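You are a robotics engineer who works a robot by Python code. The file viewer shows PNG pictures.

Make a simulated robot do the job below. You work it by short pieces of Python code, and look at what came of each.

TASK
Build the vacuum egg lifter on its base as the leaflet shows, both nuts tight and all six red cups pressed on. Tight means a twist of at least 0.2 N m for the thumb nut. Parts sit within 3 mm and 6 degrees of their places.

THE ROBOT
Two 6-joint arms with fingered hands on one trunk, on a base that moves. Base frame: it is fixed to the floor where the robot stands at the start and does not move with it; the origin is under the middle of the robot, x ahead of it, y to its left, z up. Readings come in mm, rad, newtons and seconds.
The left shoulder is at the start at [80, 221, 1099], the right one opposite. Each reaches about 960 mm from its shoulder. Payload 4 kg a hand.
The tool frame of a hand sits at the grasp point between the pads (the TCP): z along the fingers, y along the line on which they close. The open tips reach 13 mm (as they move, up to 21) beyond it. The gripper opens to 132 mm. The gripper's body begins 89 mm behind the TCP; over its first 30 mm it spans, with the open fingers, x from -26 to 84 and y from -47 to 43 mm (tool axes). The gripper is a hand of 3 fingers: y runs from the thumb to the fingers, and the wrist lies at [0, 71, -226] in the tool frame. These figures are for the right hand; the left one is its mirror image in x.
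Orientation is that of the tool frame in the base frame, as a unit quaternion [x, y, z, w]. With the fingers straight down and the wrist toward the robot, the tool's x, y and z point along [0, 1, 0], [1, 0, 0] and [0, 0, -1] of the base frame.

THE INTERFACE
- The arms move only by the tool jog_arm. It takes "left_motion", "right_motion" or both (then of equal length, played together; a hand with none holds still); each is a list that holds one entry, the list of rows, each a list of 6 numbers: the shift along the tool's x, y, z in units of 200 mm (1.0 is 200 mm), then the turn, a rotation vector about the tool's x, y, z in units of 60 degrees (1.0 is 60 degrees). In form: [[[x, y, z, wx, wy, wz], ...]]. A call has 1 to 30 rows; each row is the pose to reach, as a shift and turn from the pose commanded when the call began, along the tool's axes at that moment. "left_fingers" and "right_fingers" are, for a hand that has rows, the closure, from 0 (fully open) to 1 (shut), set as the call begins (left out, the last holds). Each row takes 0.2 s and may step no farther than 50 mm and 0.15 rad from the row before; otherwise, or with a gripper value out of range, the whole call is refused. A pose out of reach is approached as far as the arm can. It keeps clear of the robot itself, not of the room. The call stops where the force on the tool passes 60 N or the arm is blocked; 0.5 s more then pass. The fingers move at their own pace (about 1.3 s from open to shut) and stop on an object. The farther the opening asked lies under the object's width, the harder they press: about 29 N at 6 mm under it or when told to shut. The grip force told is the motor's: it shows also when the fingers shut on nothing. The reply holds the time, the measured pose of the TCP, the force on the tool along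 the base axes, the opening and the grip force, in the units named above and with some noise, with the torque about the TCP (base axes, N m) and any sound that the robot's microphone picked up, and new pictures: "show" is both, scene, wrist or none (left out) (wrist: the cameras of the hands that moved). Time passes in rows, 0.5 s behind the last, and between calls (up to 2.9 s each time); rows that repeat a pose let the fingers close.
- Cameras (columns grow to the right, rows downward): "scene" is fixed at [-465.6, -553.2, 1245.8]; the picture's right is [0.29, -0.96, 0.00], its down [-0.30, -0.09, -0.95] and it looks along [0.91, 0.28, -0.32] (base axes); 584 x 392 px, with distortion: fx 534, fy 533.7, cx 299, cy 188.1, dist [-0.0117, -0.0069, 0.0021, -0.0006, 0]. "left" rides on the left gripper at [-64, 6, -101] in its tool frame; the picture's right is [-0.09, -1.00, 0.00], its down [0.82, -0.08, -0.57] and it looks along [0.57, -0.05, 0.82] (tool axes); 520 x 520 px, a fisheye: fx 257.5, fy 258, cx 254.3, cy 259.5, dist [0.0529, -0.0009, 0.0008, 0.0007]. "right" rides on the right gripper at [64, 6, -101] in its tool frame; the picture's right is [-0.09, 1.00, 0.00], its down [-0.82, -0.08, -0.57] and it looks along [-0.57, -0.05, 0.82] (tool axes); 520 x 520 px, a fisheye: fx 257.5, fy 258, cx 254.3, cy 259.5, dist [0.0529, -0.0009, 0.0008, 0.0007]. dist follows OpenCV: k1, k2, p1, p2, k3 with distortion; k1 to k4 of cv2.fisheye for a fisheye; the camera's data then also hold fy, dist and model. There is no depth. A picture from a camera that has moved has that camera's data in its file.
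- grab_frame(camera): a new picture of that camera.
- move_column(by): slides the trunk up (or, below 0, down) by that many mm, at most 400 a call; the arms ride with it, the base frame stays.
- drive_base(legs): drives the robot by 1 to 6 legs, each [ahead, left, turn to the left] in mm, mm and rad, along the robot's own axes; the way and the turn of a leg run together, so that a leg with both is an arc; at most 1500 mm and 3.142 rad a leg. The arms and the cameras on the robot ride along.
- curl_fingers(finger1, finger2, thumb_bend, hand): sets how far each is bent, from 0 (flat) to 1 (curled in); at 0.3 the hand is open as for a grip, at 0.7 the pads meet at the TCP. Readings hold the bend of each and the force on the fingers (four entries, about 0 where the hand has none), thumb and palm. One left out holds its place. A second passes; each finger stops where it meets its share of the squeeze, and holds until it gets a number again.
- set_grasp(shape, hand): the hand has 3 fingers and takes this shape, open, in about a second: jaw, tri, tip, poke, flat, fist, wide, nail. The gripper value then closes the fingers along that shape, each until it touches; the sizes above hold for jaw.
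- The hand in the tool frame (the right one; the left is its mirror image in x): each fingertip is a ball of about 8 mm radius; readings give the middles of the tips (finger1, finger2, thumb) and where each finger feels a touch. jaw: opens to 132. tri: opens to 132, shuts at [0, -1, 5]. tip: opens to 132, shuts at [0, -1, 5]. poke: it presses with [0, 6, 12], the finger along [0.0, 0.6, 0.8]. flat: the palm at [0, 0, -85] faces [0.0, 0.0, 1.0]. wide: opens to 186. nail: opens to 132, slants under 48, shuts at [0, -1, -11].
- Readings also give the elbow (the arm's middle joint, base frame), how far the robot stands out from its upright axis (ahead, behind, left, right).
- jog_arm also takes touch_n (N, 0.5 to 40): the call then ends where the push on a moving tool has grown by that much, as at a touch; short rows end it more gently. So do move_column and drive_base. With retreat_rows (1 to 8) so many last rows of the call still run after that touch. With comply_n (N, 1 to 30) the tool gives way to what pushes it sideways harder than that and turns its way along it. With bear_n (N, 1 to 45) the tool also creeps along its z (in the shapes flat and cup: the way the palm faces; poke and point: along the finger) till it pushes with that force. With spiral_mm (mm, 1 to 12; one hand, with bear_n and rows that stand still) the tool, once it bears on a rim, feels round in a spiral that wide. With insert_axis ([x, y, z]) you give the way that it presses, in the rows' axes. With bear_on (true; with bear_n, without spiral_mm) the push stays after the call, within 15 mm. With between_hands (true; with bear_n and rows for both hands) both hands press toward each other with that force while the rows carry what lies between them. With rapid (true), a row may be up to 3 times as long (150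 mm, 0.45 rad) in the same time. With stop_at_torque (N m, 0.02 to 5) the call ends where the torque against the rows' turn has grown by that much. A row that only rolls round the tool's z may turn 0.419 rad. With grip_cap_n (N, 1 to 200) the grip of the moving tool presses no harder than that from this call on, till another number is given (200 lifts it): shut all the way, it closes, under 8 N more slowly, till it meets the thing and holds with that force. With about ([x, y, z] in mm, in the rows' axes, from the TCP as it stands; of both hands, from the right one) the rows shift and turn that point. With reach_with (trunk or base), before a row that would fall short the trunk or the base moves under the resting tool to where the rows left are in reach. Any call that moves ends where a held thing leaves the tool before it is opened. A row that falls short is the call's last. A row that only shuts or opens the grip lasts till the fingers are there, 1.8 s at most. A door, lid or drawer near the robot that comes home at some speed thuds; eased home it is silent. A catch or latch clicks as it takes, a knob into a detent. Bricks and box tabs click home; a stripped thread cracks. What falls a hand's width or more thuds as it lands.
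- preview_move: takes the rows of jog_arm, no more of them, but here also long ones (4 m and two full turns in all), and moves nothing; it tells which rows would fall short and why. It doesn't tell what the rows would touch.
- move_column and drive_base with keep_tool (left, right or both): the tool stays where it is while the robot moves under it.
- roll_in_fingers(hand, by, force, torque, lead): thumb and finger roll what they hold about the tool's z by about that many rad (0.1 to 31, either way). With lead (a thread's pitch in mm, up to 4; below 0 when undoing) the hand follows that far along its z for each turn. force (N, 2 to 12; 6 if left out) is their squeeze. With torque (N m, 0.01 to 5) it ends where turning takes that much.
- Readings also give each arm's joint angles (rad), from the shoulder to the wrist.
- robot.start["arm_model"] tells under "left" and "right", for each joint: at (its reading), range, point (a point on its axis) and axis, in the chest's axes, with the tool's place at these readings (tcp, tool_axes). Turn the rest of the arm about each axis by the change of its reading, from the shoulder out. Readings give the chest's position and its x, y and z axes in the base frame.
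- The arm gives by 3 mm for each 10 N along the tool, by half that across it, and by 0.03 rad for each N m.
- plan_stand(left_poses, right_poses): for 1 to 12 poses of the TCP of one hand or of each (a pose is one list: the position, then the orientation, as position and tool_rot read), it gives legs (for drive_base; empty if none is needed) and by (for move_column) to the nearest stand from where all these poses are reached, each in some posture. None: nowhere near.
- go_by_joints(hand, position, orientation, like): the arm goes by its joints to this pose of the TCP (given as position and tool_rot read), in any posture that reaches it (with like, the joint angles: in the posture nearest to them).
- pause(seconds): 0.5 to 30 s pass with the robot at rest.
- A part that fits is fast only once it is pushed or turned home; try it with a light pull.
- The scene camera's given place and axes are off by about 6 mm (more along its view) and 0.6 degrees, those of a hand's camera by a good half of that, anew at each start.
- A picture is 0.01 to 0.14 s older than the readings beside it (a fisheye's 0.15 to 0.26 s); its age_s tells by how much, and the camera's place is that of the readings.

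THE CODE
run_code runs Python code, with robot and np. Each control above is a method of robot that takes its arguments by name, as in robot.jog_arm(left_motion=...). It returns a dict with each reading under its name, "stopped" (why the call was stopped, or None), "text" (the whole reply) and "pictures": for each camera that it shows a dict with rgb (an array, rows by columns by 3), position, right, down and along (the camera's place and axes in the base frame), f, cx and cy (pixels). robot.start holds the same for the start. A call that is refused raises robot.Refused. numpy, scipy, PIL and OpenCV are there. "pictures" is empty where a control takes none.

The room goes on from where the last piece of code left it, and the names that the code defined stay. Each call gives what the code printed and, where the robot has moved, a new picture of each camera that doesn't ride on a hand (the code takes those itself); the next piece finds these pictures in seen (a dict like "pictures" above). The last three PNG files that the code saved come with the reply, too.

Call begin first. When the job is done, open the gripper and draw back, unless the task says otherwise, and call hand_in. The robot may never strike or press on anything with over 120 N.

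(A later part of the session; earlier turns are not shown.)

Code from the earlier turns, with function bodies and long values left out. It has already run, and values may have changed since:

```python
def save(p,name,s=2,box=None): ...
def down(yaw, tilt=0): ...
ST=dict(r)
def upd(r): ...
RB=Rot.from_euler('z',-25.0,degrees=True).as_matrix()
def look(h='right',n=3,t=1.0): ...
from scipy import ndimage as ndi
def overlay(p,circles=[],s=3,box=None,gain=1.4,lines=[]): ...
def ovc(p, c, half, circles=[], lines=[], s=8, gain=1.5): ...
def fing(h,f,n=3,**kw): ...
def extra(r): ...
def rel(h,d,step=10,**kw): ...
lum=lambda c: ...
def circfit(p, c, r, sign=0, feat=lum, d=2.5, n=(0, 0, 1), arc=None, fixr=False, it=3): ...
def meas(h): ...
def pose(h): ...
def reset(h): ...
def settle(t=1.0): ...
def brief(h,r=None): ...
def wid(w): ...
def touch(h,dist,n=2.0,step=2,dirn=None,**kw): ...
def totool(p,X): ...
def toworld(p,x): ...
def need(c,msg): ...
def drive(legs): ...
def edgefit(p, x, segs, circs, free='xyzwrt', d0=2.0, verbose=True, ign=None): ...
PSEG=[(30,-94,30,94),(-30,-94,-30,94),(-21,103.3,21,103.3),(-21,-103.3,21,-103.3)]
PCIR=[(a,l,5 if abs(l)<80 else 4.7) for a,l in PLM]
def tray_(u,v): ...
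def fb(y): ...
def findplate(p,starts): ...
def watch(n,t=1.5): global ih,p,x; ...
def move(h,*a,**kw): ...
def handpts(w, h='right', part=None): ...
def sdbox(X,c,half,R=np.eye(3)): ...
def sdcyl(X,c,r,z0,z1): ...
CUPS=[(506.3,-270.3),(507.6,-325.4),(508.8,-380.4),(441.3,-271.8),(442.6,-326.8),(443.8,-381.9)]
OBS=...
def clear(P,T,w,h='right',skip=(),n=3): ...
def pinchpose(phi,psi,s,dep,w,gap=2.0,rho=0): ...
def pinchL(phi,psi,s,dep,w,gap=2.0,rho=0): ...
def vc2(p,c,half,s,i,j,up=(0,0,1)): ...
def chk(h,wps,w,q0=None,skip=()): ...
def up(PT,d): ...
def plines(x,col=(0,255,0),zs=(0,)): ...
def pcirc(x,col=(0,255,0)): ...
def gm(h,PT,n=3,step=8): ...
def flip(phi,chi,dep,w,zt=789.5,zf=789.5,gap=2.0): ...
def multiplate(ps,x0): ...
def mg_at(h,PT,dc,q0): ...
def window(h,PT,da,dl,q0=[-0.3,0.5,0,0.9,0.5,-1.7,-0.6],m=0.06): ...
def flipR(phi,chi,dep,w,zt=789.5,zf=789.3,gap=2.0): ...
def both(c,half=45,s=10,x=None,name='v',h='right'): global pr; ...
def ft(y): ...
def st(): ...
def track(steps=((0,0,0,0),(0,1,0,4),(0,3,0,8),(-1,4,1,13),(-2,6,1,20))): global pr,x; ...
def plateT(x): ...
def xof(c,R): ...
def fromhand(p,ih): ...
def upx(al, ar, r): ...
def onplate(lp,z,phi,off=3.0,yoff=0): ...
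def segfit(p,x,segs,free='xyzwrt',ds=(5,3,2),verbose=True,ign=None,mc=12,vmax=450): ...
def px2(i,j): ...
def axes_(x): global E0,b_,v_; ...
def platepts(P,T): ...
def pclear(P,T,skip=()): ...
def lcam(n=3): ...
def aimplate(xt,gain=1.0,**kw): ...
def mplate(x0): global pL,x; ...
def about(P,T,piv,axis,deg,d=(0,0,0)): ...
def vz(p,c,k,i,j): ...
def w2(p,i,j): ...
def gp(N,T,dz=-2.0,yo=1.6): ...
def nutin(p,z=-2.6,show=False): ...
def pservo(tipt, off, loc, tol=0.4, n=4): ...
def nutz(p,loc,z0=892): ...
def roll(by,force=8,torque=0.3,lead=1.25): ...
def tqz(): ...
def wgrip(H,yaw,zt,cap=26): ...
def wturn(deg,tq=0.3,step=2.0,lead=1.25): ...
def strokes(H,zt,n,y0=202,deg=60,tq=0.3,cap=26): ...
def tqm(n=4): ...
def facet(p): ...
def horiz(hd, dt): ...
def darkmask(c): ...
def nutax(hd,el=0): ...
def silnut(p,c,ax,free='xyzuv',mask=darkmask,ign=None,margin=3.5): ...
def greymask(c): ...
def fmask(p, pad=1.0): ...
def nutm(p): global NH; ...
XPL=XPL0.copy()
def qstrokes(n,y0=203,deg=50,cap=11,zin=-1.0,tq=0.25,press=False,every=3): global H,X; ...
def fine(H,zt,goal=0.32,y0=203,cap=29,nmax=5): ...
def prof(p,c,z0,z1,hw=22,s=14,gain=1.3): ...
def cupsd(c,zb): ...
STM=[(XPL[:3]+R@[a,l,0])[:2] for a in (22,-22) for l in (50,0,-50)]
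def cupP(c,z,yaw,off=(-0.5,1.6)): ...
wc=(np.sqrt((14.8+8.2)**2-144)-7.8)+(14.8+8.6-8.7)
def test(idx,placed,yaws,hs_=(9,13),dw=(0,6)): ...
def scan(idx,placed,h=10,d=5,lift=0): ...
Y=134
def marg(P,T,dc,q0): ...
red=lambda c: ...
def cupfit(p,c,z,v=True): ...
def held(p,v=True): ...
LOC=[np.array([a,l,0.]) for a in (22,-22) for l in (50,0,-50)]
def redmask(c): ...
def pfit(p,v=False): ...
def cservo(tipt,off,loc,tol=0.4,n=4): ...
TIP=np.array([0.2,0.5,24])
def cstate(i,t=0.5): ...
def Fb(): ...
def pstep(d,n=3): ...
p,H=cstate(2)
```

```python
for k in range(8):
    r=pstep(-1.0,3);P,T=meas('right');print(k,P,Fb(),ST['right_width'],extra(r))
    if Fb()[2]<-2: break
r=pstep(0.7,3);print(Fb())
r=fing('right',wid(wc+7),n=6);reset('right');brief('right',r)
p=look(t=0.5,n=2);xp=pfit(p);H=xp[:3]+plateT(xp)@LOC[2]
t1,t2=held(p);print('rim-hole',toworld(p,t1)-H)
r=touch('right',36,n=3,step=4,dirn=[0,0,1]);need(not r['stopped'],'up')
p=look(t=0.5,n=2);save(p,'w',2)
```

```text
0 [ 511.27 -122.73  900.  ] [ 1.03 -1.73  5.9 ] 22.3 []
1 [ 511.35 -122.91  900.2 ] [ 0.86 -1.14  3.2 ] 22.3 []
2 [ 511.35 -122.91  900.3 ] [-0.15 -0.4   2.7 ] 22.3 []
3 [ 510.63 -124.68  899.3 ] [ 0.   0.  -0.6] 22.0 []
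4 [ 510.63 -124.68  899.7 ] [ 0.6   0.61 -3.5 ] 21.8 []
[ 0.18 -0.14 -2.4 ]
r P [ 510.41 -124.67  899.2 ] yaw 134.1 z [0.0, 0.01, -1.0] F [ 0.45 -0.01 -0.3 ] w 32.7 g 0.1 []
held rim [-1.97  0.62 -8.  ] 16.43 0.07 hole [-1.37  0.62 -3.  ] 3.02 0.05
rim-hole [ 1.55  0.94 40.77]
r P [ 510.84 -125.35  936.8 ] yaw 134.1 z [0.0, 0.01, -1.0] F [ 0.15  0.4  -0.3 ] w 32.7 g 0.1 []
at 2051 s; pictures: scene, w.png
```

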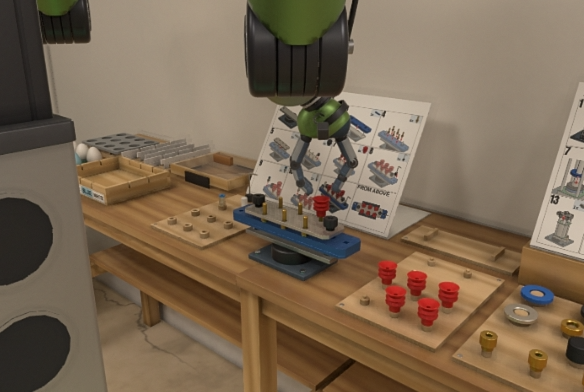

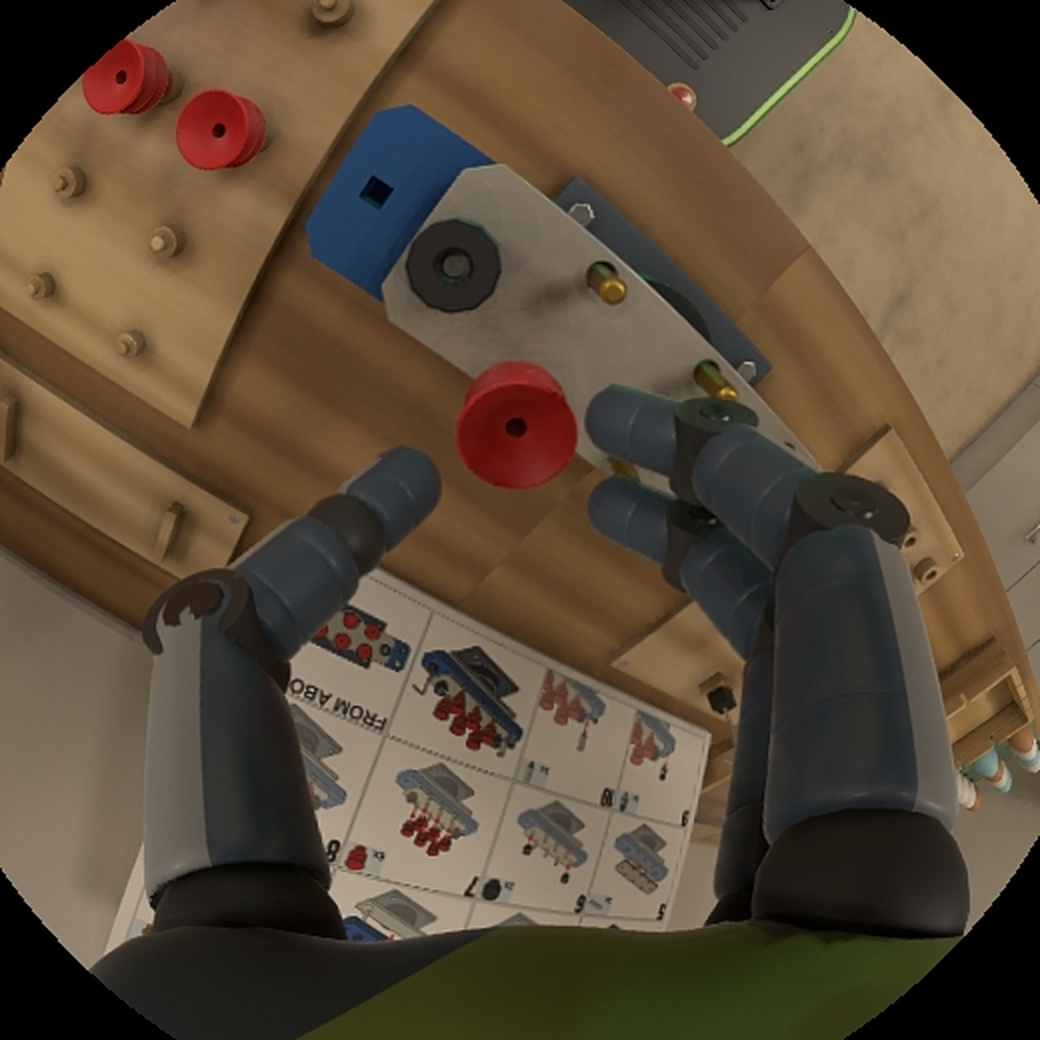

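```python
OBS['on2']=cupsd(STM[2],878)
def cpick(i):
    P,T=pose('right');T=down(Y)
    if P[2]<950: move('right',[P[0],P[1],955],T,step=15,quiet=True)
    fing('right',wid(42),n=2,grip_cap_n=5)
    c=np.array(CUPS[i])+[0.9,-1.3]
    Ph,_=cupP(c,950,Y);move('right',Ph,T,step=20,quiet=True)
    move('right',*cupP(c,865,Y),step=15,quiet=True)
    gm('right',cupP(c,845,Y),n=3)
    p=look(t=0.5,n=2);c1,c2=cupfit(p,c,828);need(np.linalg.norm(c1[:2]-c)<4,'cup fit')
    gm('right',cupP(c1,815.5,Y,(-0.5,1.0)),n=3,step=5)
    p=look(t=0.5,n=2);c1,c2=cupfit(p,c1,828);t=totool(p,c1);print('tool',t)
    if np.linalg.norm(t[:2]-[-0.5,1.0])>1.0:
        move('right',*cupP(c1,815.5,Y,(-0.5,1.0)),quiet=True);settle(0.6)
    fing('right',1,n=8,grip_cap_n=5);r=fing('right',1,n=4,grip_cap_n=10);brief('right',r);need(18<ST['right_width']<25,'width')
    r=touch('right',24,n=6,step=3,dirn=[0,0,1]);need(not r['stopped'],'lift')
    OBS.pop('cup%d'%i,None)
    P,_=pose('right');move('right',[P[0],P[1],955],T,step=15,quiet=True)
    p=look(t=0.5,n=2);t1,t2=held(p);need(abs((t2-t1)[0]-0.6)<0.5 and abs((t2-t1)[1])<0.5 and np.linalg.norm(t1[:2]-[-0.8,0.6])<2,'cup askew')
    return p,t1,t2
def calign(j):
    T=down(Y);move('right',np.r_[STM[j]+[-0.5,-0.8],931]-T@TIP,T,step=20,quiet=True)
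    p,H,xp=cservo(TIP,np.array([0,0,58.]),LOC[j],tol=1.0,n=2)
    P,T=pose('right');gm('right',(H+[0,0,31]-T@TIP,T),n=3,step=6)
    p,H,xp=cservo(TIP,np.array([0,0,30.]),LOC[j]);held(p)
    return p,H,xp
def cpress(j,H):
    P,T=pose('right');d=(P+T@TIP-H)[2]-13
    for k in range(3):
        r=touch('right',d,n=3,step=1.5);P,T=pose('right');d=(P+T@TIP-H)[2]-13
        if not r['stopped'] or d<1: break
        settle(0.5);print('   F',Fb())
        need(Fb()[2]<2.5,'blocked')
    need(d<2,'not down')
    heard=[]
    for k in range(10):
        r=pstep(1.0,3);heard+=extra(r)
        if Fb()[2]>8: break
    print('pressed',k,Fb(),heard);reset('right');p,H=cstate(j)
    need(any('snap' in s for s in heard),'no snap')
    for k in range(8):
        r=pstep(-1.0,3)
        if Fb()[2]<-2: break
    print('pull',k,Fb(),extra(r));need(Fb()[2]<-2,'not held')
    pstep(0.7,3);r=fing('right',wid(31),n=6);reset('right')
    r=touch('right',36,n=3,step=4,dirn=[0,0,1]);need(not r['stopped'],'up')
    OBS['on%d'%j]=cupsd(STM[j],878)
    return look(t=0.5,n=2)
p,t1,t2=cpick(0)
p,H,xp=calign(5)
save(overlay(p,pcirc(xp),2,None,1.3,plines(xp)),'w',1)
```

```text
r P [ 506.54 -274.66  849.3 ] yaw 133.6 z [0.001, -0.004, -1.0] F [1.21 0.24 0.  ] w 41.4 g 0.1 
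rim [ 506.54 -271.18  828.  ] 16.01 0.08 hole [ 506.03 -271.56  823.  ] 2.93 0.05
r P [ 506.92 -273.6   820.9 ] yaw 134.1 z [-0.001, -0.003, -1.0] F [ 0.1   0.49 -0.7 ] w 41.4 g 0.0 
rim [ 507.04 -270.87  828.  ] 16.13 0.07 hole [ 506.51 -271.35  823.  ] 2.94 0.06
tool [-1.64  1.2  -7.13]
r P [ 508.51 -272.75  821.  ] yaw 134.1 z [-0.001, -0.003, -1.0] F [0.9 0.2 1. ] w 20.5 g 9.4 []
r P [ 506.83 -270.33  844.5 ] yaw 134.1 z [-0.001, -0.003, -1.0] F [-0.83  0.6   0.8 ] w 20.5 g 10.5 []
held rim [-1.11  0.8  -8.  ] 16.2 0.08 hole [-0.42  0.83 -3.  ] 2.96 0.05
  plate [485.87 -74.83 867.86   0.89] need [ 0.52 -2.01 -5.19]
  plate [486.39 -74.47 867.24   1.17] need [ 0.23  0.13 -1.05]
r P [ 465.03 -125.09  924.3 ] yaw 134.2 z [-0.001, 0.004, -1.0] F [0.56 0.7  0.6 ] w 22.1 g 9.1 
  plate [486.31 -73.99 866.61   1.01] need [ 0.86  0.29 -2.66]
  plate [487.1  -73.88 867.1    1.08] need [ 0.62 -0.02 -0.02]
  plate [486.55 -74.67 866.5    1.08] need [ 0.22 -0.54  0.35]
  plate [486.57 -74.79 866.41   1.07] need [ 0.27 -0.5   0.26]
held rim [-1.3   0.14 -8.  ] 16.37 0.1 hole [-0.7   0.23 -3.  ] 3.02 0.05
at 2083 s; pictures: scene, w.png
```

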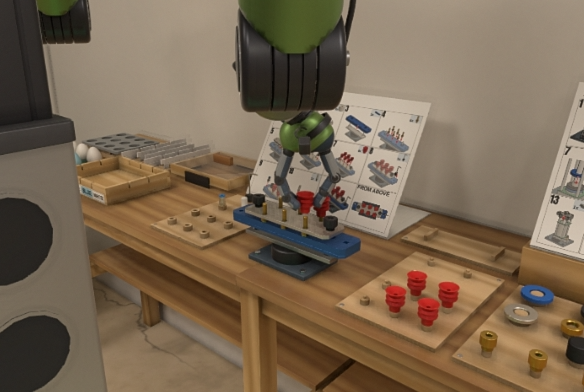

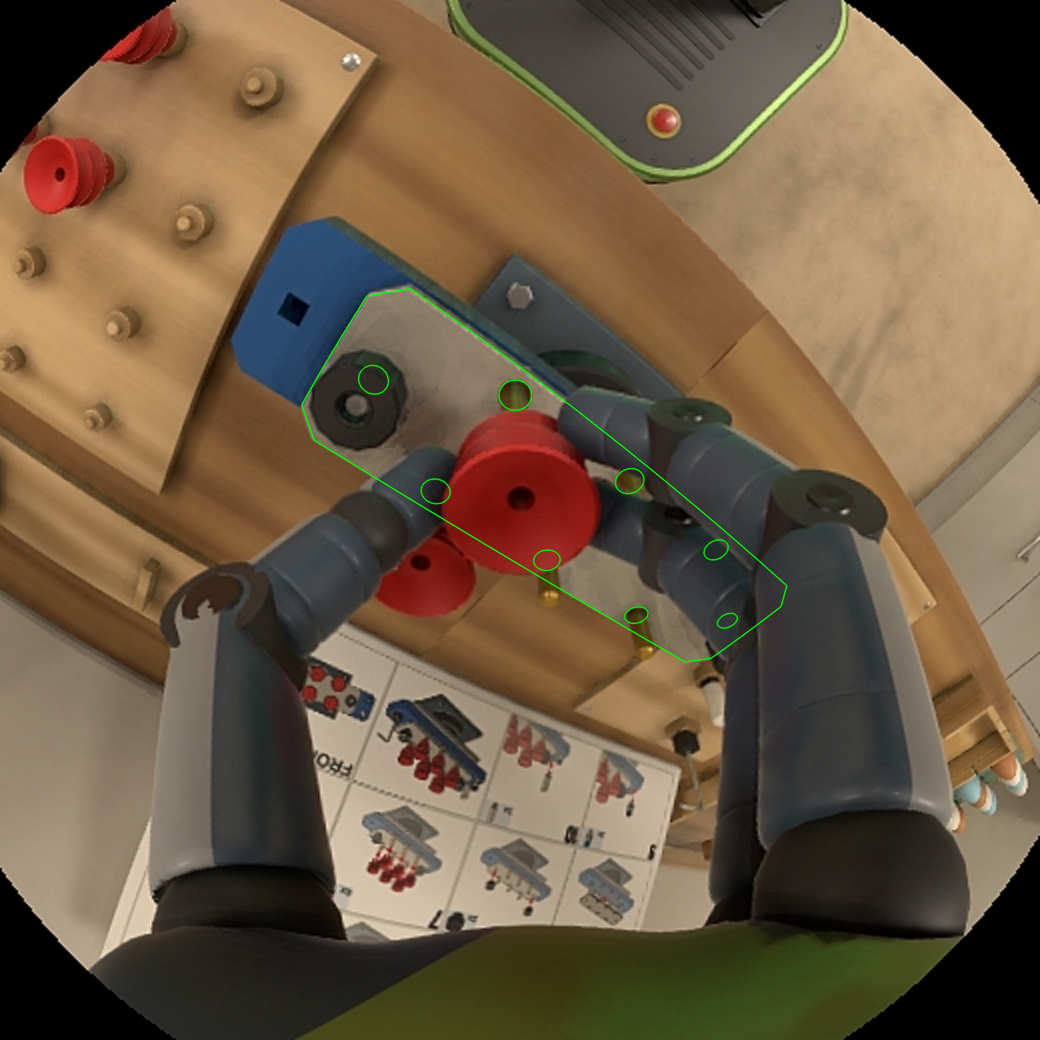

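```python
def scan2(idx,placed,yaws):
    tmp=[k for k in placed if 'on%d'%k not in OBS]
    for k in tmp: OBS['on%d'%k]=cupsd(STM[k],878)
    for y in yaws:
        P,T=cupP(STM[idx],895.5,y,(0.2,0.5));print(idx,y,[clear(P,T,w,skip=('stem%d'%idx,),n=2) for w in (21.5,30)])
    for k in tmp: OBS.pop('on%d'%k)
scan2(5,[2],[110,120,134,140,145])
scan2(1,[2,5],[134,145])
scan2(4,[2,5,1],[128,134])
scan2(0,[2,5,1,4],[125,134,145,160])
scan2(3,[2,5,1,4,0],[128,134])
```

```text
5 110 [[(1.5, 't', 'nutR'), (12.7, 'f2', 'stem4')], [(-1.7, 't', 'nutR'), (10.2, 'f2', 'stem4')]]
5 120 [[(0.8, 't', 'nutR'), (13.0, 'f2', 'stem4')], [(-2.7, 't', 'nutR'), (10.3, 't', 'stud1')]]
5 134 [[(1.7, 't', 'nutR'), (7.2, 't', 'on2')], [(-1.4, 't', 'nutR'), (7.3, 't', 'on2')]]
5 140 [[(2.8, 't', 'nutR'), (4.0, 't', 'on2')], [(-0.0, 't', 'nutR'), (3.9, 't', 'on2')]]
5 145 [[(1.3, 't', 'on2'), (4.0, 't', 'nutR')], [(1.0, 't', 'on2'), (1.5, 't', 'nutR')]]
1 134 [[(9.6, 't', 'on2'), (11.5, 'f1', 'stem4')], [(9.3, 't', 'on2'), (10.2, 'f1', 'stem4')]]
1 145 [[(9.3, 'f1', 'stem4'), (15.6, 't', 'on2')], [(7.3, 'f1', 'stem4'), (15.7, 't', 'on2')]]
4 128 [[(6.5, 't', 'on5'), (8.4, 't', 'on2')], [(5.3, 't', 'on2'), (5.6, 't', 'on5')]]
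4 134 [[(7.2, 't', 'on1'), (8.3, 't', 'on2')], [(5.2, 't', 'on2'), (7.3, 't', 'on1')]]
0 125 [[(4.9, 't', 'on1'), (5.3, 'f2', 'nutL')], [(2.8, 'f2', 'nutL'), (3.8, 't', 'on1')]]
0 134 [[(3.6, 'f2', 'nutL'), (9.6, 't', 'on1')], [(0.8, 'f2', 'nutL'), (8.3, 'f1', 'nutL')]]
0 145 [[(2.2, 'f2', 'nutL'), (9.3, 'f1', 'stem3')], [(-0.4, 'f2', 'nutL'), (7.3, 'f1', 'stem3')]]
0 160 [[(2.4, 'f2', 'nutL'), (8.5, 'f1', 'stem3')], [(0.2, 'f2', 'nutL'), (5.9, 'f1', 'stem3')]]
3 128 [[(6.5, 't', 'on4'), (7.9, 'f2', 'nutL')], [(5.3, 't', 'on1'), (5.6, 't', 'on4')]]
3 134 [[(7.2, 't', 'on0'), (8.3, 't', 'on1')], [(5.2, 't', 'on1'), (7.3, 't', 'on0')]]
at 2083 s; pictures: none, as the robot has not moved
```

```python
def cpress(j,H):
    P,T=pose('right');d=(P+T@TIP-H)[2]-13
    for k in range(3):
        r=touch('right',d,n=3,step=1.5);P,T=pose('right');d=(P+T@TIP-H)[2]-13
        if not r['stopped'] or d<1: break
        settle(0.5);print('   F',Fb())
        need(Fb()[2]<2.5,'blocked')
    need(d<2,'not down')
    heard=list(extra(r))
    for k in range(10):
        r=pstep(1.0,3);heard+=extra(r)
        if Fb()[2]>8: break
    print('pressed',k,Fb(),heard);reset('right');p,H=cstate(j)
    need(any('snap' in s for s in heard),'no snap')
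    return crel(j)
def crel(j):
    for k in range(8):
        r=pstep(-1.0,3)
        if Fb()[2]<-2: break
    print('pull',k,Fb(),extra(r));need(Fb()[2]<-2,'not held')
    r=fing('right',wid(26),n=4);pstep(-3,2);r=fing('right',wid(31),n=4);reset('right')
    r=touch('right',36,n=3,step=4,dirn=[0,0,1]);need(not r['stopped'],'up')
    OBS['on%d'%j]=cupsd(STM[j],878)
    return look(t=0.5,n=2)
P,T=pose('right');X=P+T@TIP;T=down(140);move('right',X-T@TIP,T,quiet=True)
p,H,xp=cservo(TIP,np.array([0,0,30.]),LOC[5]);held(p)
p=cpress(5,H);save(p,'w',2)
```

```text
plate [486.4  -73.95 867.77   1.1 ] need [-1.12  1.08 -0.34]
  plate [486.57 -73.65 867.08   1.14] need [ 0.35 -0.32  1.07]
  plate [487.53 -74.25 867.15   1.02] need [ 0.39 -0.39 -0.62]
  plate [488.   -74.18 866.95   1.01] need [ 0.69 -0.28 -0.73]
held rim [-1.33  0.15 -8.  ] 16.32 0.12 hole [-0.72  0.24 -3.  ] 3.01 0.05
r P [ 466.44 -124.54  904.7 ] yaw 139.7 z [0.002, -0.006, -1.0] F [-0.83 -1.05  0.9 ] w 21.9 g 10.4 []
pressed 7 [-1.   -0.46  8.1 ] ['heard: snap']
held rim [-1.91  0.42 -8.  ] 16.53 0.08 hole [-1.44  0.37 -3.  ] 3.04 0.05
  tip-hole [1.85 0.06 8.21] F [-0.34 -1.15  7.7 ] w 21.9 10.4
pull 5 [ 0.67  1.64 -4.9 ] []
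r P [ 466.09 -125.7   940.9 ] yaw 139.7 z [0.002, -0.006, -1.0] F [-0.25  0.54 -1.  ] w 29.4 g 0.0 []
at 2109 s; pictures: scene, w.png
```

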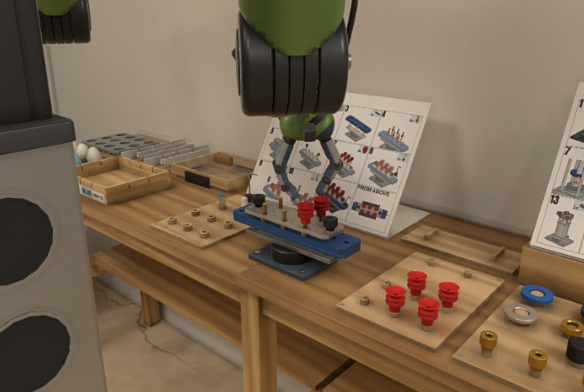

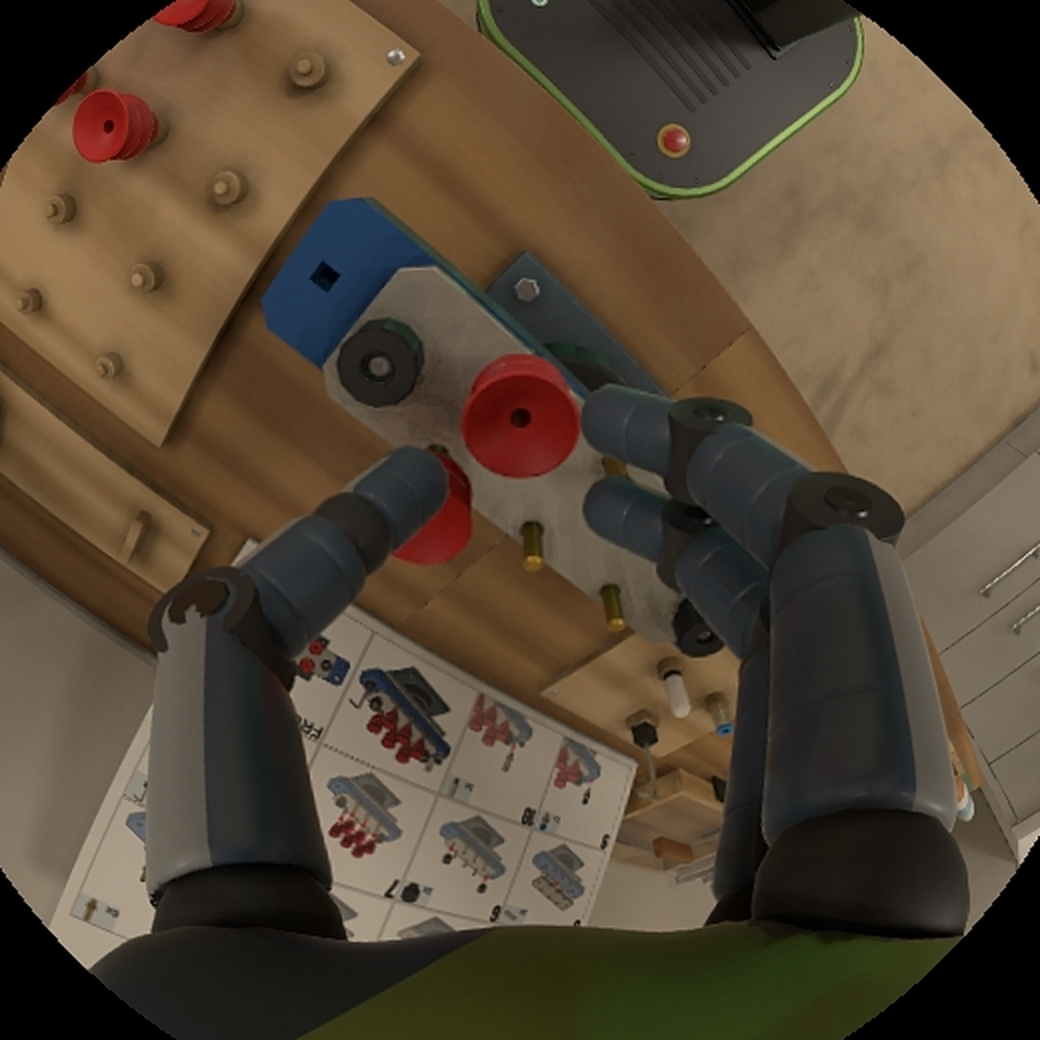

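```python
p,t1,t2=cpick(4)
p,H,xp=calign(1)
save(overlay(p,pcirc(xp),2,None,1.3,plines(xp)),'w',1)
```

```text
r P [ 443.12 -329.39  850.2 ] yaw 134.1 z [-0.001, 0.002, -1.0] F [-0.21  0.68 -0.6 ] w 41.2 g 0.0 
rim [ 443.75 -327.23  828.  ] 16.16 0.09 hole [ 443.34 -327.58  823.  ] 2.98 0.07
r P [ 444.31 -328.39  819.7 ] yaw 134.1 z [-0.001, 0.002, -1.0] F [-0.05 -0.13 -1.2 ] w 41.2 g 0.0 
rim [ 444.71 -326.9   828.  ] 16.4 0.07 hole [ 444.12 -327.41  823.  ] 3.01 0.05
tool [-1.9   0.04 -8.73]
r P [ 445.73 -329.06  818.4 ] yaw 134.1 z [-0.001, 0.002, -1.0] F [-0.16  0.59 -0.3 ] w 20.3 g 7.5 []
r P [ 444.08 -328.83  842.4 ] yaw 134.1 z [0.001, 0.003, -1.0] F [-0.07 -0.8   0.1 ] w 20.3 g 7.6 []
held rim [-2.12  0.21 -8.  ] 16.74 0.09 hole [-1.19  0.22 -3.  ] 3.11 0.05
  plate [486.94 -75.11 867.31   1.19] need [-0.49 -0.46 -4.88]
  plate [486.88 -74.16 867.67   1.19] need [ 0.1   0.05 -1.67]
r P [509.22 -73.37 921.6 ] yaw 134.1 z [-0.001, 0.002, -1.0] F [-1.05 -0.82 -0.8 ] w 21.1 g 6.9 
  plate [487.03 -73.9  866.67   1.22] need [ 0.67 -0.24 -1.02]
  plate [487.08 -74.37 867.23   1.26] need [-0.84 -0.08 -0.57]
  plate [486.27 -74.7  867.84   1.21] need [ 0.37 -0.62  0.61]
  plate [487.22 -73.78 867.5    1.23] need [0.09 0.02 0.14]
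held rim [-2.57  0.28 -8.  ] 16.72 0.08 hole [-1.66  0.3  -3.  ] 3.06 0.05
at 2142 s; pictures: scene, w.png
```

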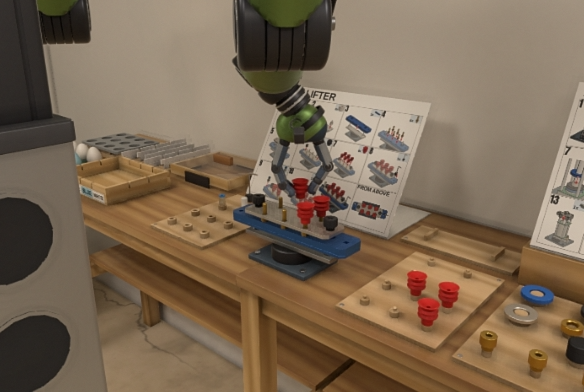

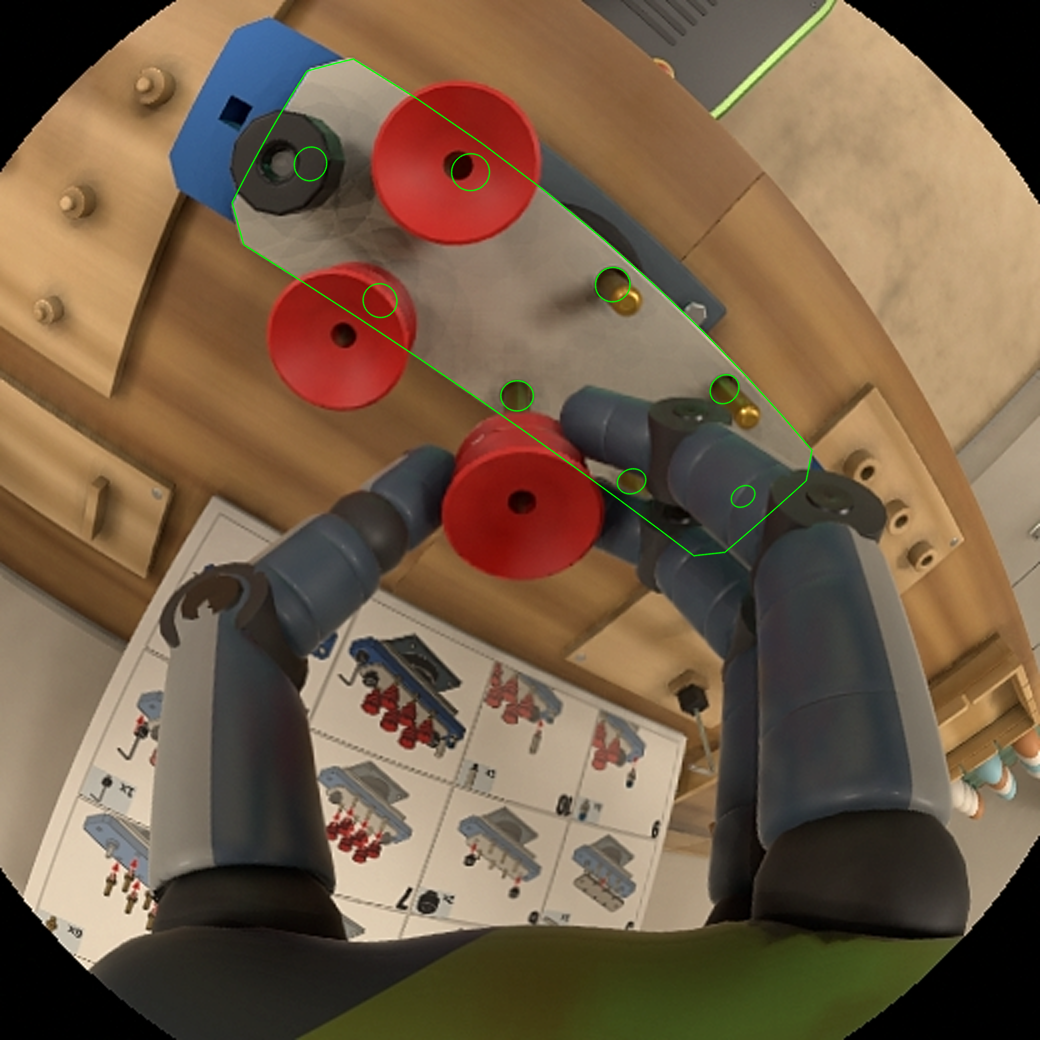

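```python
P,T=pose('right');rel('right',-T[:,0]*0.7,quiet=True);settle(0.5)
TIP=np.array([0.9,0.5,21.5])
p=cpress(1,H);save(p,'w',2)
TIP=np.array([0.2,0.5,24])
```

```text
r P [510.52 -73.32 902.4 ] yaw 134.1 z [-0.001, 0.004, -1.0] F [0.16 1.07 0.6 ] w 21.6 g 8.0 []
pressed 8 [-1.86 -0.98  9.5 ] ['heard: snap']
held rim [-3.58  0.05 -8.  ] 17.03 0.1 hole [-2.7   0.08 -3.  ] 3.12 0.05
  tip-hole [ 1.09 -0.13  7.84] F [-1.76 -0.49  9.9 ] w 22.0 10.0
pull 5 [ 1.89  1.87 -3.  ] []
r P [511.39 -74.23 938.4 ] yaw 133.6 z [0.001, -0.004, -1.0] F [ 0.04 -0.31 -0.1 ] w 29.3 g 0.0 []
at 2164 s; pictures: scene, w.png
```

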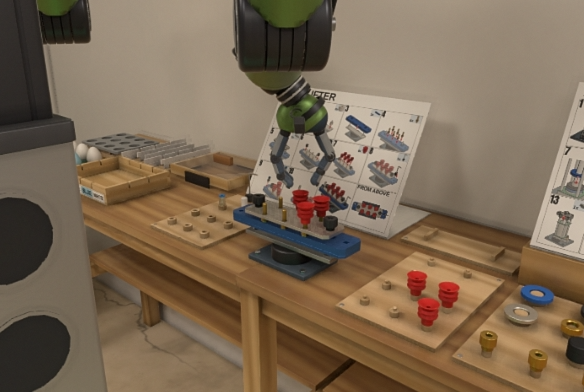

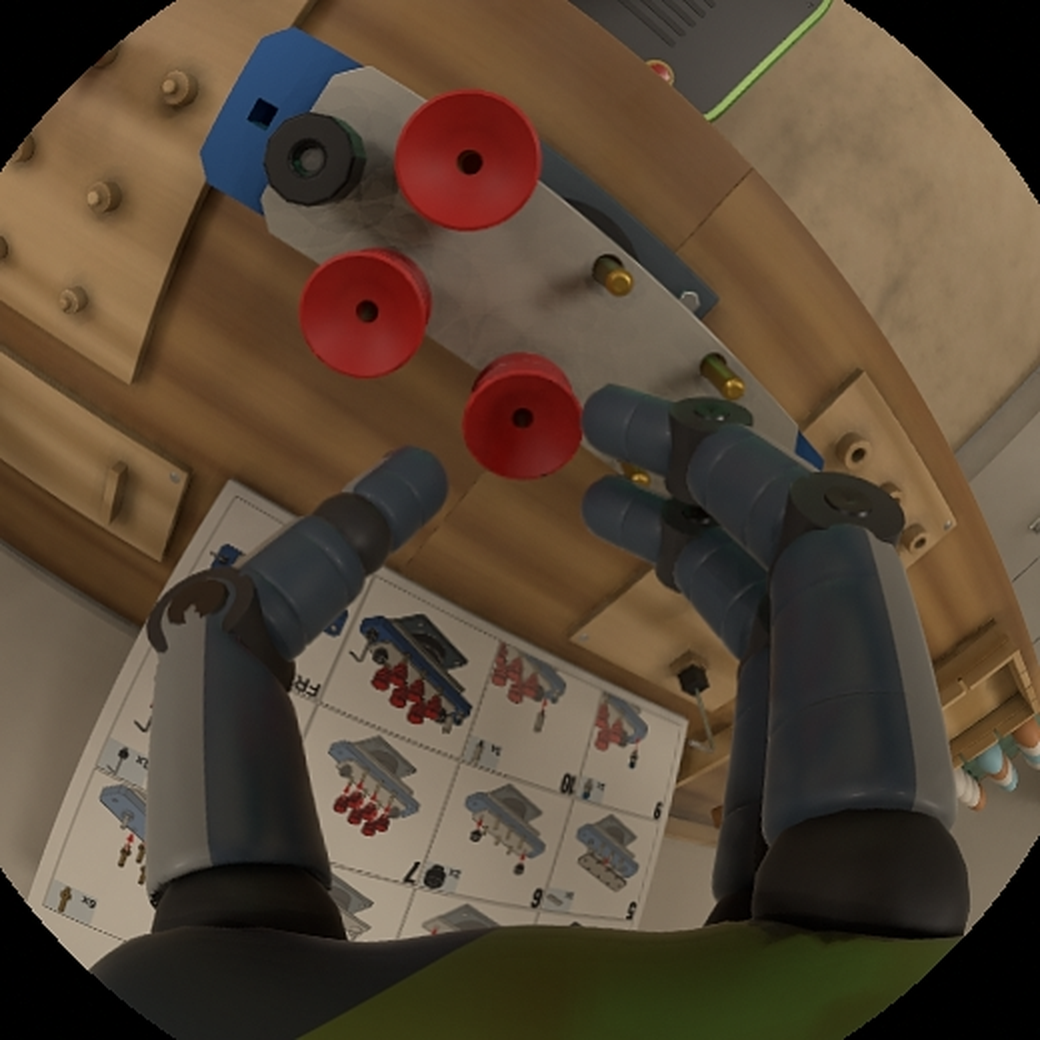

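```python
def cup3d(p,c,z=828):
    c1,r1,e1=circfit(p,[c[0],c[1],z],16,-1,red,d=3,arc=(0,95));o=p['position'];return o+(c1-o)*16.1/r1
def cpick(i):
    P,T=pose('right');T=down(Y)
    if P[2]<950: move('right',[P[0],P[1],955],T,step=15,quiet=True)
    fing('right',wid(42),n=2,grip_cap_n=5)
    c=np.array(CUPS[i])+[0.9,-1.0]
    Ph,_=cupP(c,950,Y);move('right',Ph,T,step=20,quiet=True)
    move('right',*cupP(c,865,Y),step=15,quiet=True)
    gm('right',cupP(c,845,Y),n=3)
    p=look(t=0.5,n=2);c1=cup3d(p,c);print('cup',c1);need(np.linalg.norm(c1[:2]-c)<4 and abs(c1[2]-828)<3,'cup fit')
    tg=np.array([0.1,0.9,-8.3])
    gm('right',(c1-T@tg,T),n=3,step=5)
    for k in range(2):
        p=look(t=0.5,n=2);c1=cup3d(p,c1);t=totool(p,c1);print('tool',t)
        if np.linalg.norm((t-tg)[:2])<0.9 and abs((t-tg)[2])<1.2: break
        rel('right',T@(t-tg)*0.8,quiet=True);settle(0.5)
    fing('right',1,n=8,grip_cap_n=5);r=fing('right',1,n=4,grip_cap_n=10);brief('right',r);need(18<ST['right_width']<25,'width')
    r=touch('right',24,n=6,step=3,dirn=[0,0,1]);need(not r['stopped'],'lift')
    OBS.pop('cup%d'%i,None)
    P,_=pose('right');move('right',[P[0],P[1],955],T,step=15,quiet=True)
    p=look(t=0.5,n=2);t1,t2=held(p);need(abs((t2-t1)[0]-0.6)<0.5 and abs((t2-t1)[1])<0.5 and np.linalg.norm(t1[:2]-[-0.8,0.6])<2,'cup askew')
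    return p,t1,t2
p,t1,t2=cpick(1)
p,H,xp=calign(4)
save(overlay(p,pcirc(xp),2,None,1.3,plines(xp)),'w',1)
```

```text
r P [ 510.84 -328.38  850.3 ] yaw 134.1 z [-0.001, 0.002, -1.0] F [-0.77 -0.47  0.2 ] w 41.0 g 0.1 
cup [ 509.09 -326.39  828.15]
r P [ 510.4  -326.49  820.2 ] yaw 134.1 z [-0.001, 0.002, -1.0] F [ 0.4   0.08 -0.5 ] w 41.0 g 0.1 
tool [ 0.69 -0.06 -9.61]
tool [-0.4   1.05 -8.8 ]
r P [ 508.41 -327.41  819.8 ] yaw 134.1 z [-0.001, 0.002, -1.0] F [ 0.56 -0.95  0.2 ] w 22.1 g 10.1 []
r P [ 508.76 -327.69  844.6 ] yaw 134.1 z [0.001, 0.003, -1.0] F [ 0.08 -0.18  0.3 ] w 22.3 g 10.3 []
held rim [-2.29  0.26 -8.  ] 16.5 0.07 hole [-1.68  0.29 -3.  ] 3.01 0.05
  plate [486.   -74.47 868.73   1.07] need [-0.38 -0.45 -4.98]
  plate [486.14 -74.68 867.76   1.04] need [ 0.19 -0.   -1.09]
r P [463.81 -74.9  923.1 ] yaw 134.1 z [-0.001, 0.002, -1.0] F [ 0.38 -0.82 -0.6 ] w 22.0 g 10.0 
  plate [486.79 -74.92 865.89   0.33] need [ 1.67 -0.58 -3.04]
  plate [485.96 -73.78 867.28   1.1 ] need [-0.45  0.29  0.59]
  plate [485.86 -73.73 867.29   1.14] need [-0.43  0.21  0.44]
  plate [486.56 -74.37 867.29   1.13] need [ 0.8  -0.26  0.12]
held rim [-2.19 -0.8  -8.  ] 16.47 0.11 hole [-1.65 -0.74 -3.  ] 2.98 0.04
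at 2198 s; pictures: scene, w.png
```

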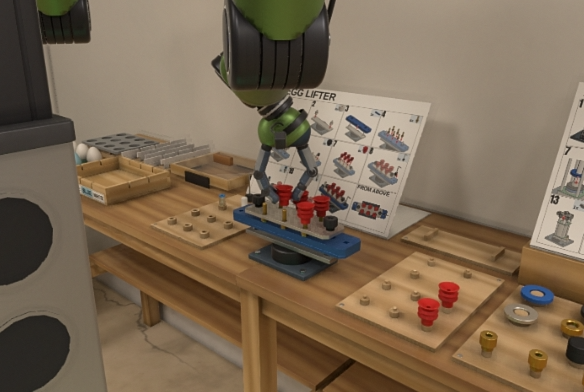

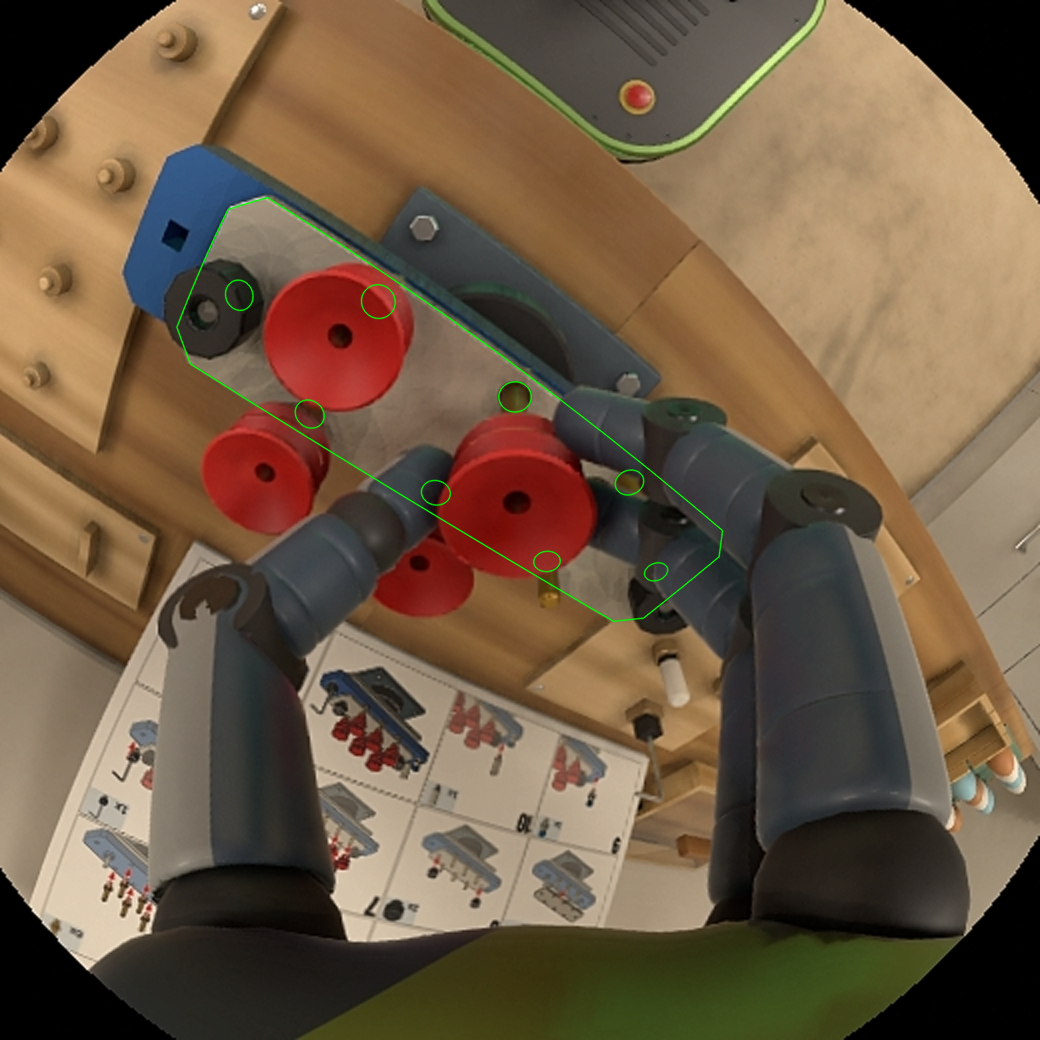

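```python
def ctip(p):
    P,T=p['pose'];n=-T[:,2];o=p['position']
    c=toworld(p,[-0.5,0.5,-8]);c1,r1,e1=circfit(p,c,16,-1,red,d=3,n=n,arc=(0,95));c1=o+(c1-o)*16.1/r1
    c2,r2,e2=circfit(p,c1-6*n,2.8,1,lum,d=2,n=n);t1,t2=totool(p,c1),totool(p,c2)
    d=(t2-t1)[:2]/6-[0.0,0];print('  rim',t1,'lean',d)
    return t1+np.r_[d*0.6*33.5,33.5]
def cservo2(off,loc,tol=0.5,n=4):
    global TIP
    for k in range(n):
        p=look(t=0.7,n=2);xp=pfit(p);H=xp[:3]+plateT(xp)@loc;TIP=ctip(p);d=H+off-toworld(p,TIP);print('  plate',xp[:4],'need',d)
        if np.linalg.norm(d[:2])<tol and abs(d[2])<2: break
        if k<n-1: rel('right',d*0.8,quiet=True)
    return p,H,xp
p,H,xp=cservo2(np.array([0,0,29.]),LOC[4])
p=cpress(4,H);save(p,'w',2)
```

```text
rim [ -0.61  -0.73 -10.27] lean [-0.03  0.  ]
  plate [486.6  -74.43 867.31   1.11] need [-1.11 -0.51 -1.62]
  rim [ -0.71  -0.74 -10.11] lean [-0.04  0.  ]
  plate [487.04 -74.71 866.16   0.2 ] need [-0.56 -0.37 -0.92]
  rim [-1.32 -0.66 -9.44] lean [-0.01 -0.01]
  plate [487.03 -74.66 866.45   0.24] need [0.16 0.54 0.49]
  rim [ -0.74   0.11 -10.16] lean [-0.03  0.01]
  plate [487.15 -74.66 866.21   0.16] need [ 1.18 -0.33 -0.6 ]
r P [463.87 -74.55 907.8 ] yaw 134.1 z [0.001, 0.003, -1.0] F [ 0.59  0.16 -0.4 ] w 22.7 g 9.7 ["stopped in row 10 (right hand): the force on the tool changed by as much as was asked; the commanded pose now lies on the row's line, as far along as the tool got"]
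   F [ 1.43  0.01 -0.2 ]
r P [463.18 -74.98 905.  ] yaw 134.1 z [0.002, 0.001, -1.0] F [ 1.33 -0.48  0.9 ] w 22.9 g 10.1 []
pressed 8 [ 0.11 -0.94  9.  ] ['heard: snap']
held rim [-3.58 -0.36 -8.  ] 16.66 0.08 hole [-2.69 -0.3  -3.  ] 3.05 0.05
  tip-hole [-0.12  0.92  7.23] F [-0.24 -0.66  8.5 ] w 23.1 10.0
pull 5 [ 3.01  0.63 -2.9 ] []
r P [462.42 -75.22 940.4 ] yaw 134.1 z [-0.001, 0.002, -1.0] F [-0.09 -0.04  0.4 ] w 30.5 g 0.0 []
at 2224 s; pictures: scene, w.png
```

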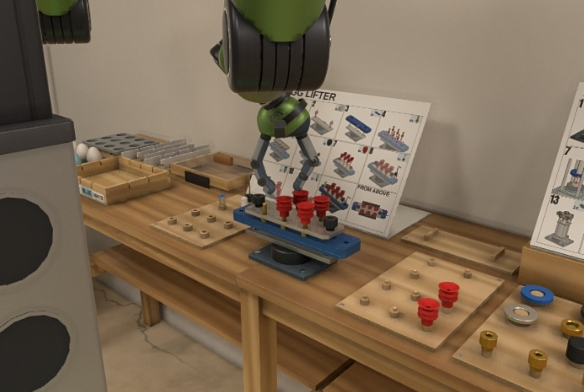

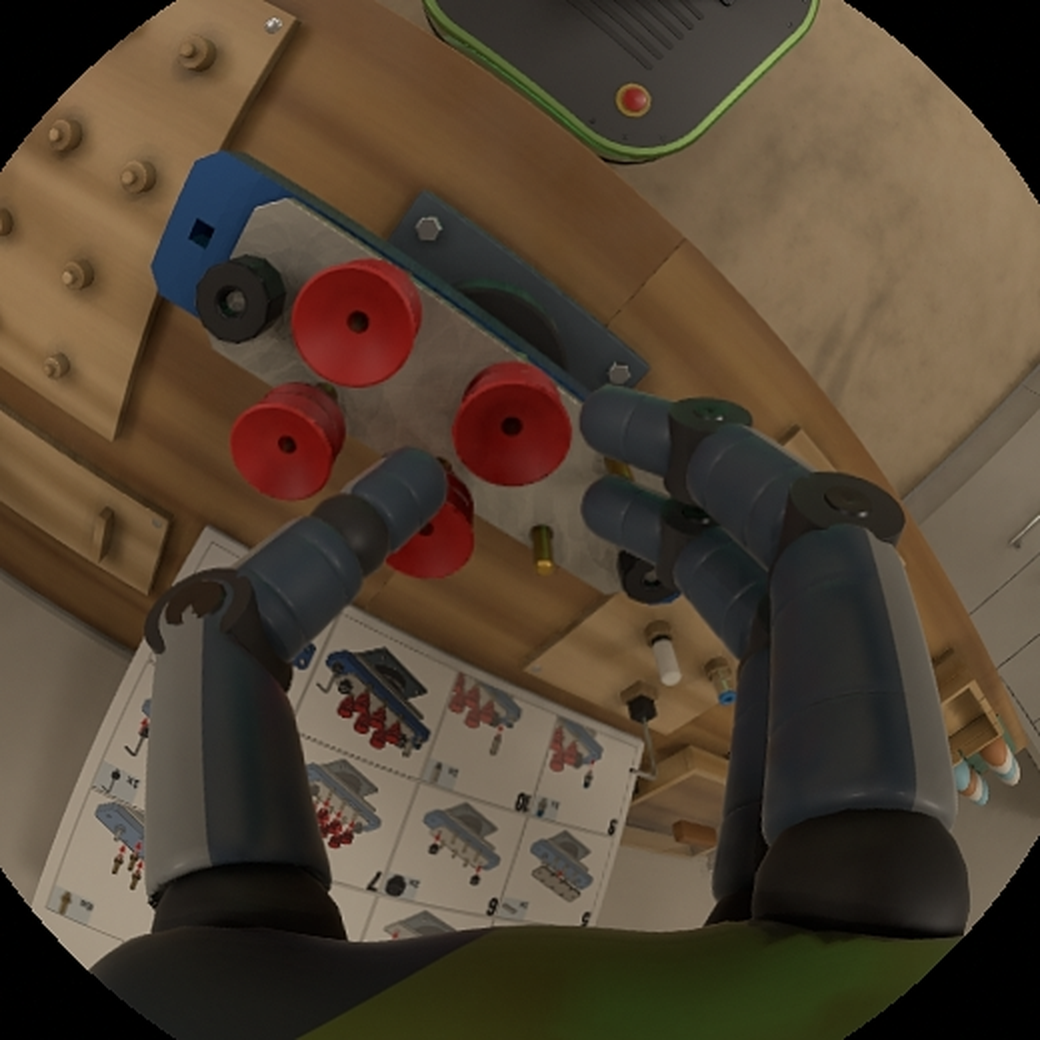

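```python
def pfit(p,v=False):
    ign=ndi.binary_dilation(redmask(p['rgb']),iterations=4)|fmask(p,2.0)
    x=np.array(XPL,float);x[:2]=[486.6,-74.3];x[3]=1.12
    return edgefit(p,x,PSEG,PCIR,free='xyz',d0=2.5,verbose=v,ign=ign)
def calign(j,yaw):
    global TIP
    TIP=np.array([0,0.3,24.]);T=down(yaw);move('right',np.r_[STM[j]+[-0.7,-0.8],931]-T@TIP,T,step=20,quiet=True)
    p,H,xp=cservo2(np.array([0,0,60.]),LOC[j],tol=1.2,n=2)
    P,T=pose('right');gm('right',(H+[0,0,31]-T@TIP,T),n=3,step=6)
    p,H,xp=cservo2(np.array([0,0,30.]),LOC[j])
    return p,H,xp
p,t1,t2=cpick(5)
p,H,xp=calign(0,127)
save(overlay(p,pcirc(xp),2,None,1.3,plines(xp)),'w',1)
```

```text
r P [ 446.85 -384.7   850.1 ] yaw 133.8 z [0.005, -0.004, -1.0] F [ 0.85 -0.16 -0.7 ] w 41.9 g 0.1 
cup [ 445.04 -381.93  828.07]
r P [ 445.9  -383.15  819.1 ] yaw 134.1 z [-0.004, 0.002, -1.0] F [ 1.04  0.37 -0.5 ] w 41.9 g 0.1 
tool [ 0.82  1.38 -9.74]
tool [-0.18  0.13 -7.9 ]
r P [ 444.6  -383.43  820.3 ] yaw 134.1 z [-0.004, 0.002, -1.0] F [-0.04  0.09  0.  ] w 22.1 g 10.3 []
r P [ 444.5  -382.04  843.8 ] yaw 134.1 z [-0.003, 0.001, -1.0] F [-0.43  0.68  0.  ] w 22.1 g 9.9 []
held rim [-0.32  0.02 -8.  ] 16.25 0.08 hole [ 0.32  0.07 -3.  ] 2.97 0.04
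  rim [ 0.18  0.01 -8.64] lean [-0.01  0.01]
  plate [485.58 -74.82 867.42   1.12] need [-0.69 -0.14 -3.23]
  rim [ 0.03  0.02 -8.48] lean [0.   0.01]
  plate [486.67 -74.37 867.71   1.12] need [-0.11  0.4  -0.45]
r P [507.65 -22.68 923.1 ] yaw 126.8 z [0.003, 0.002, -1.0] F [-0.18 -0.08  0.7 ] w 21.9 g 9.3 
  rim [ 0.46  0.03 -8.91] lean [-0.03  0.01]
  plate [486.59 -74.12 867.4    1.12] need [ 0.43 -1.09 -1.49]
  rim [ 0.26  0.04 -8.7 ] lean [-0.01  0.01]
  plate [486.29 -74.34 867.49   1.12] need [ 0.05 -0.2   0.82]
at 2257 s; pictures: scene, w.png
```

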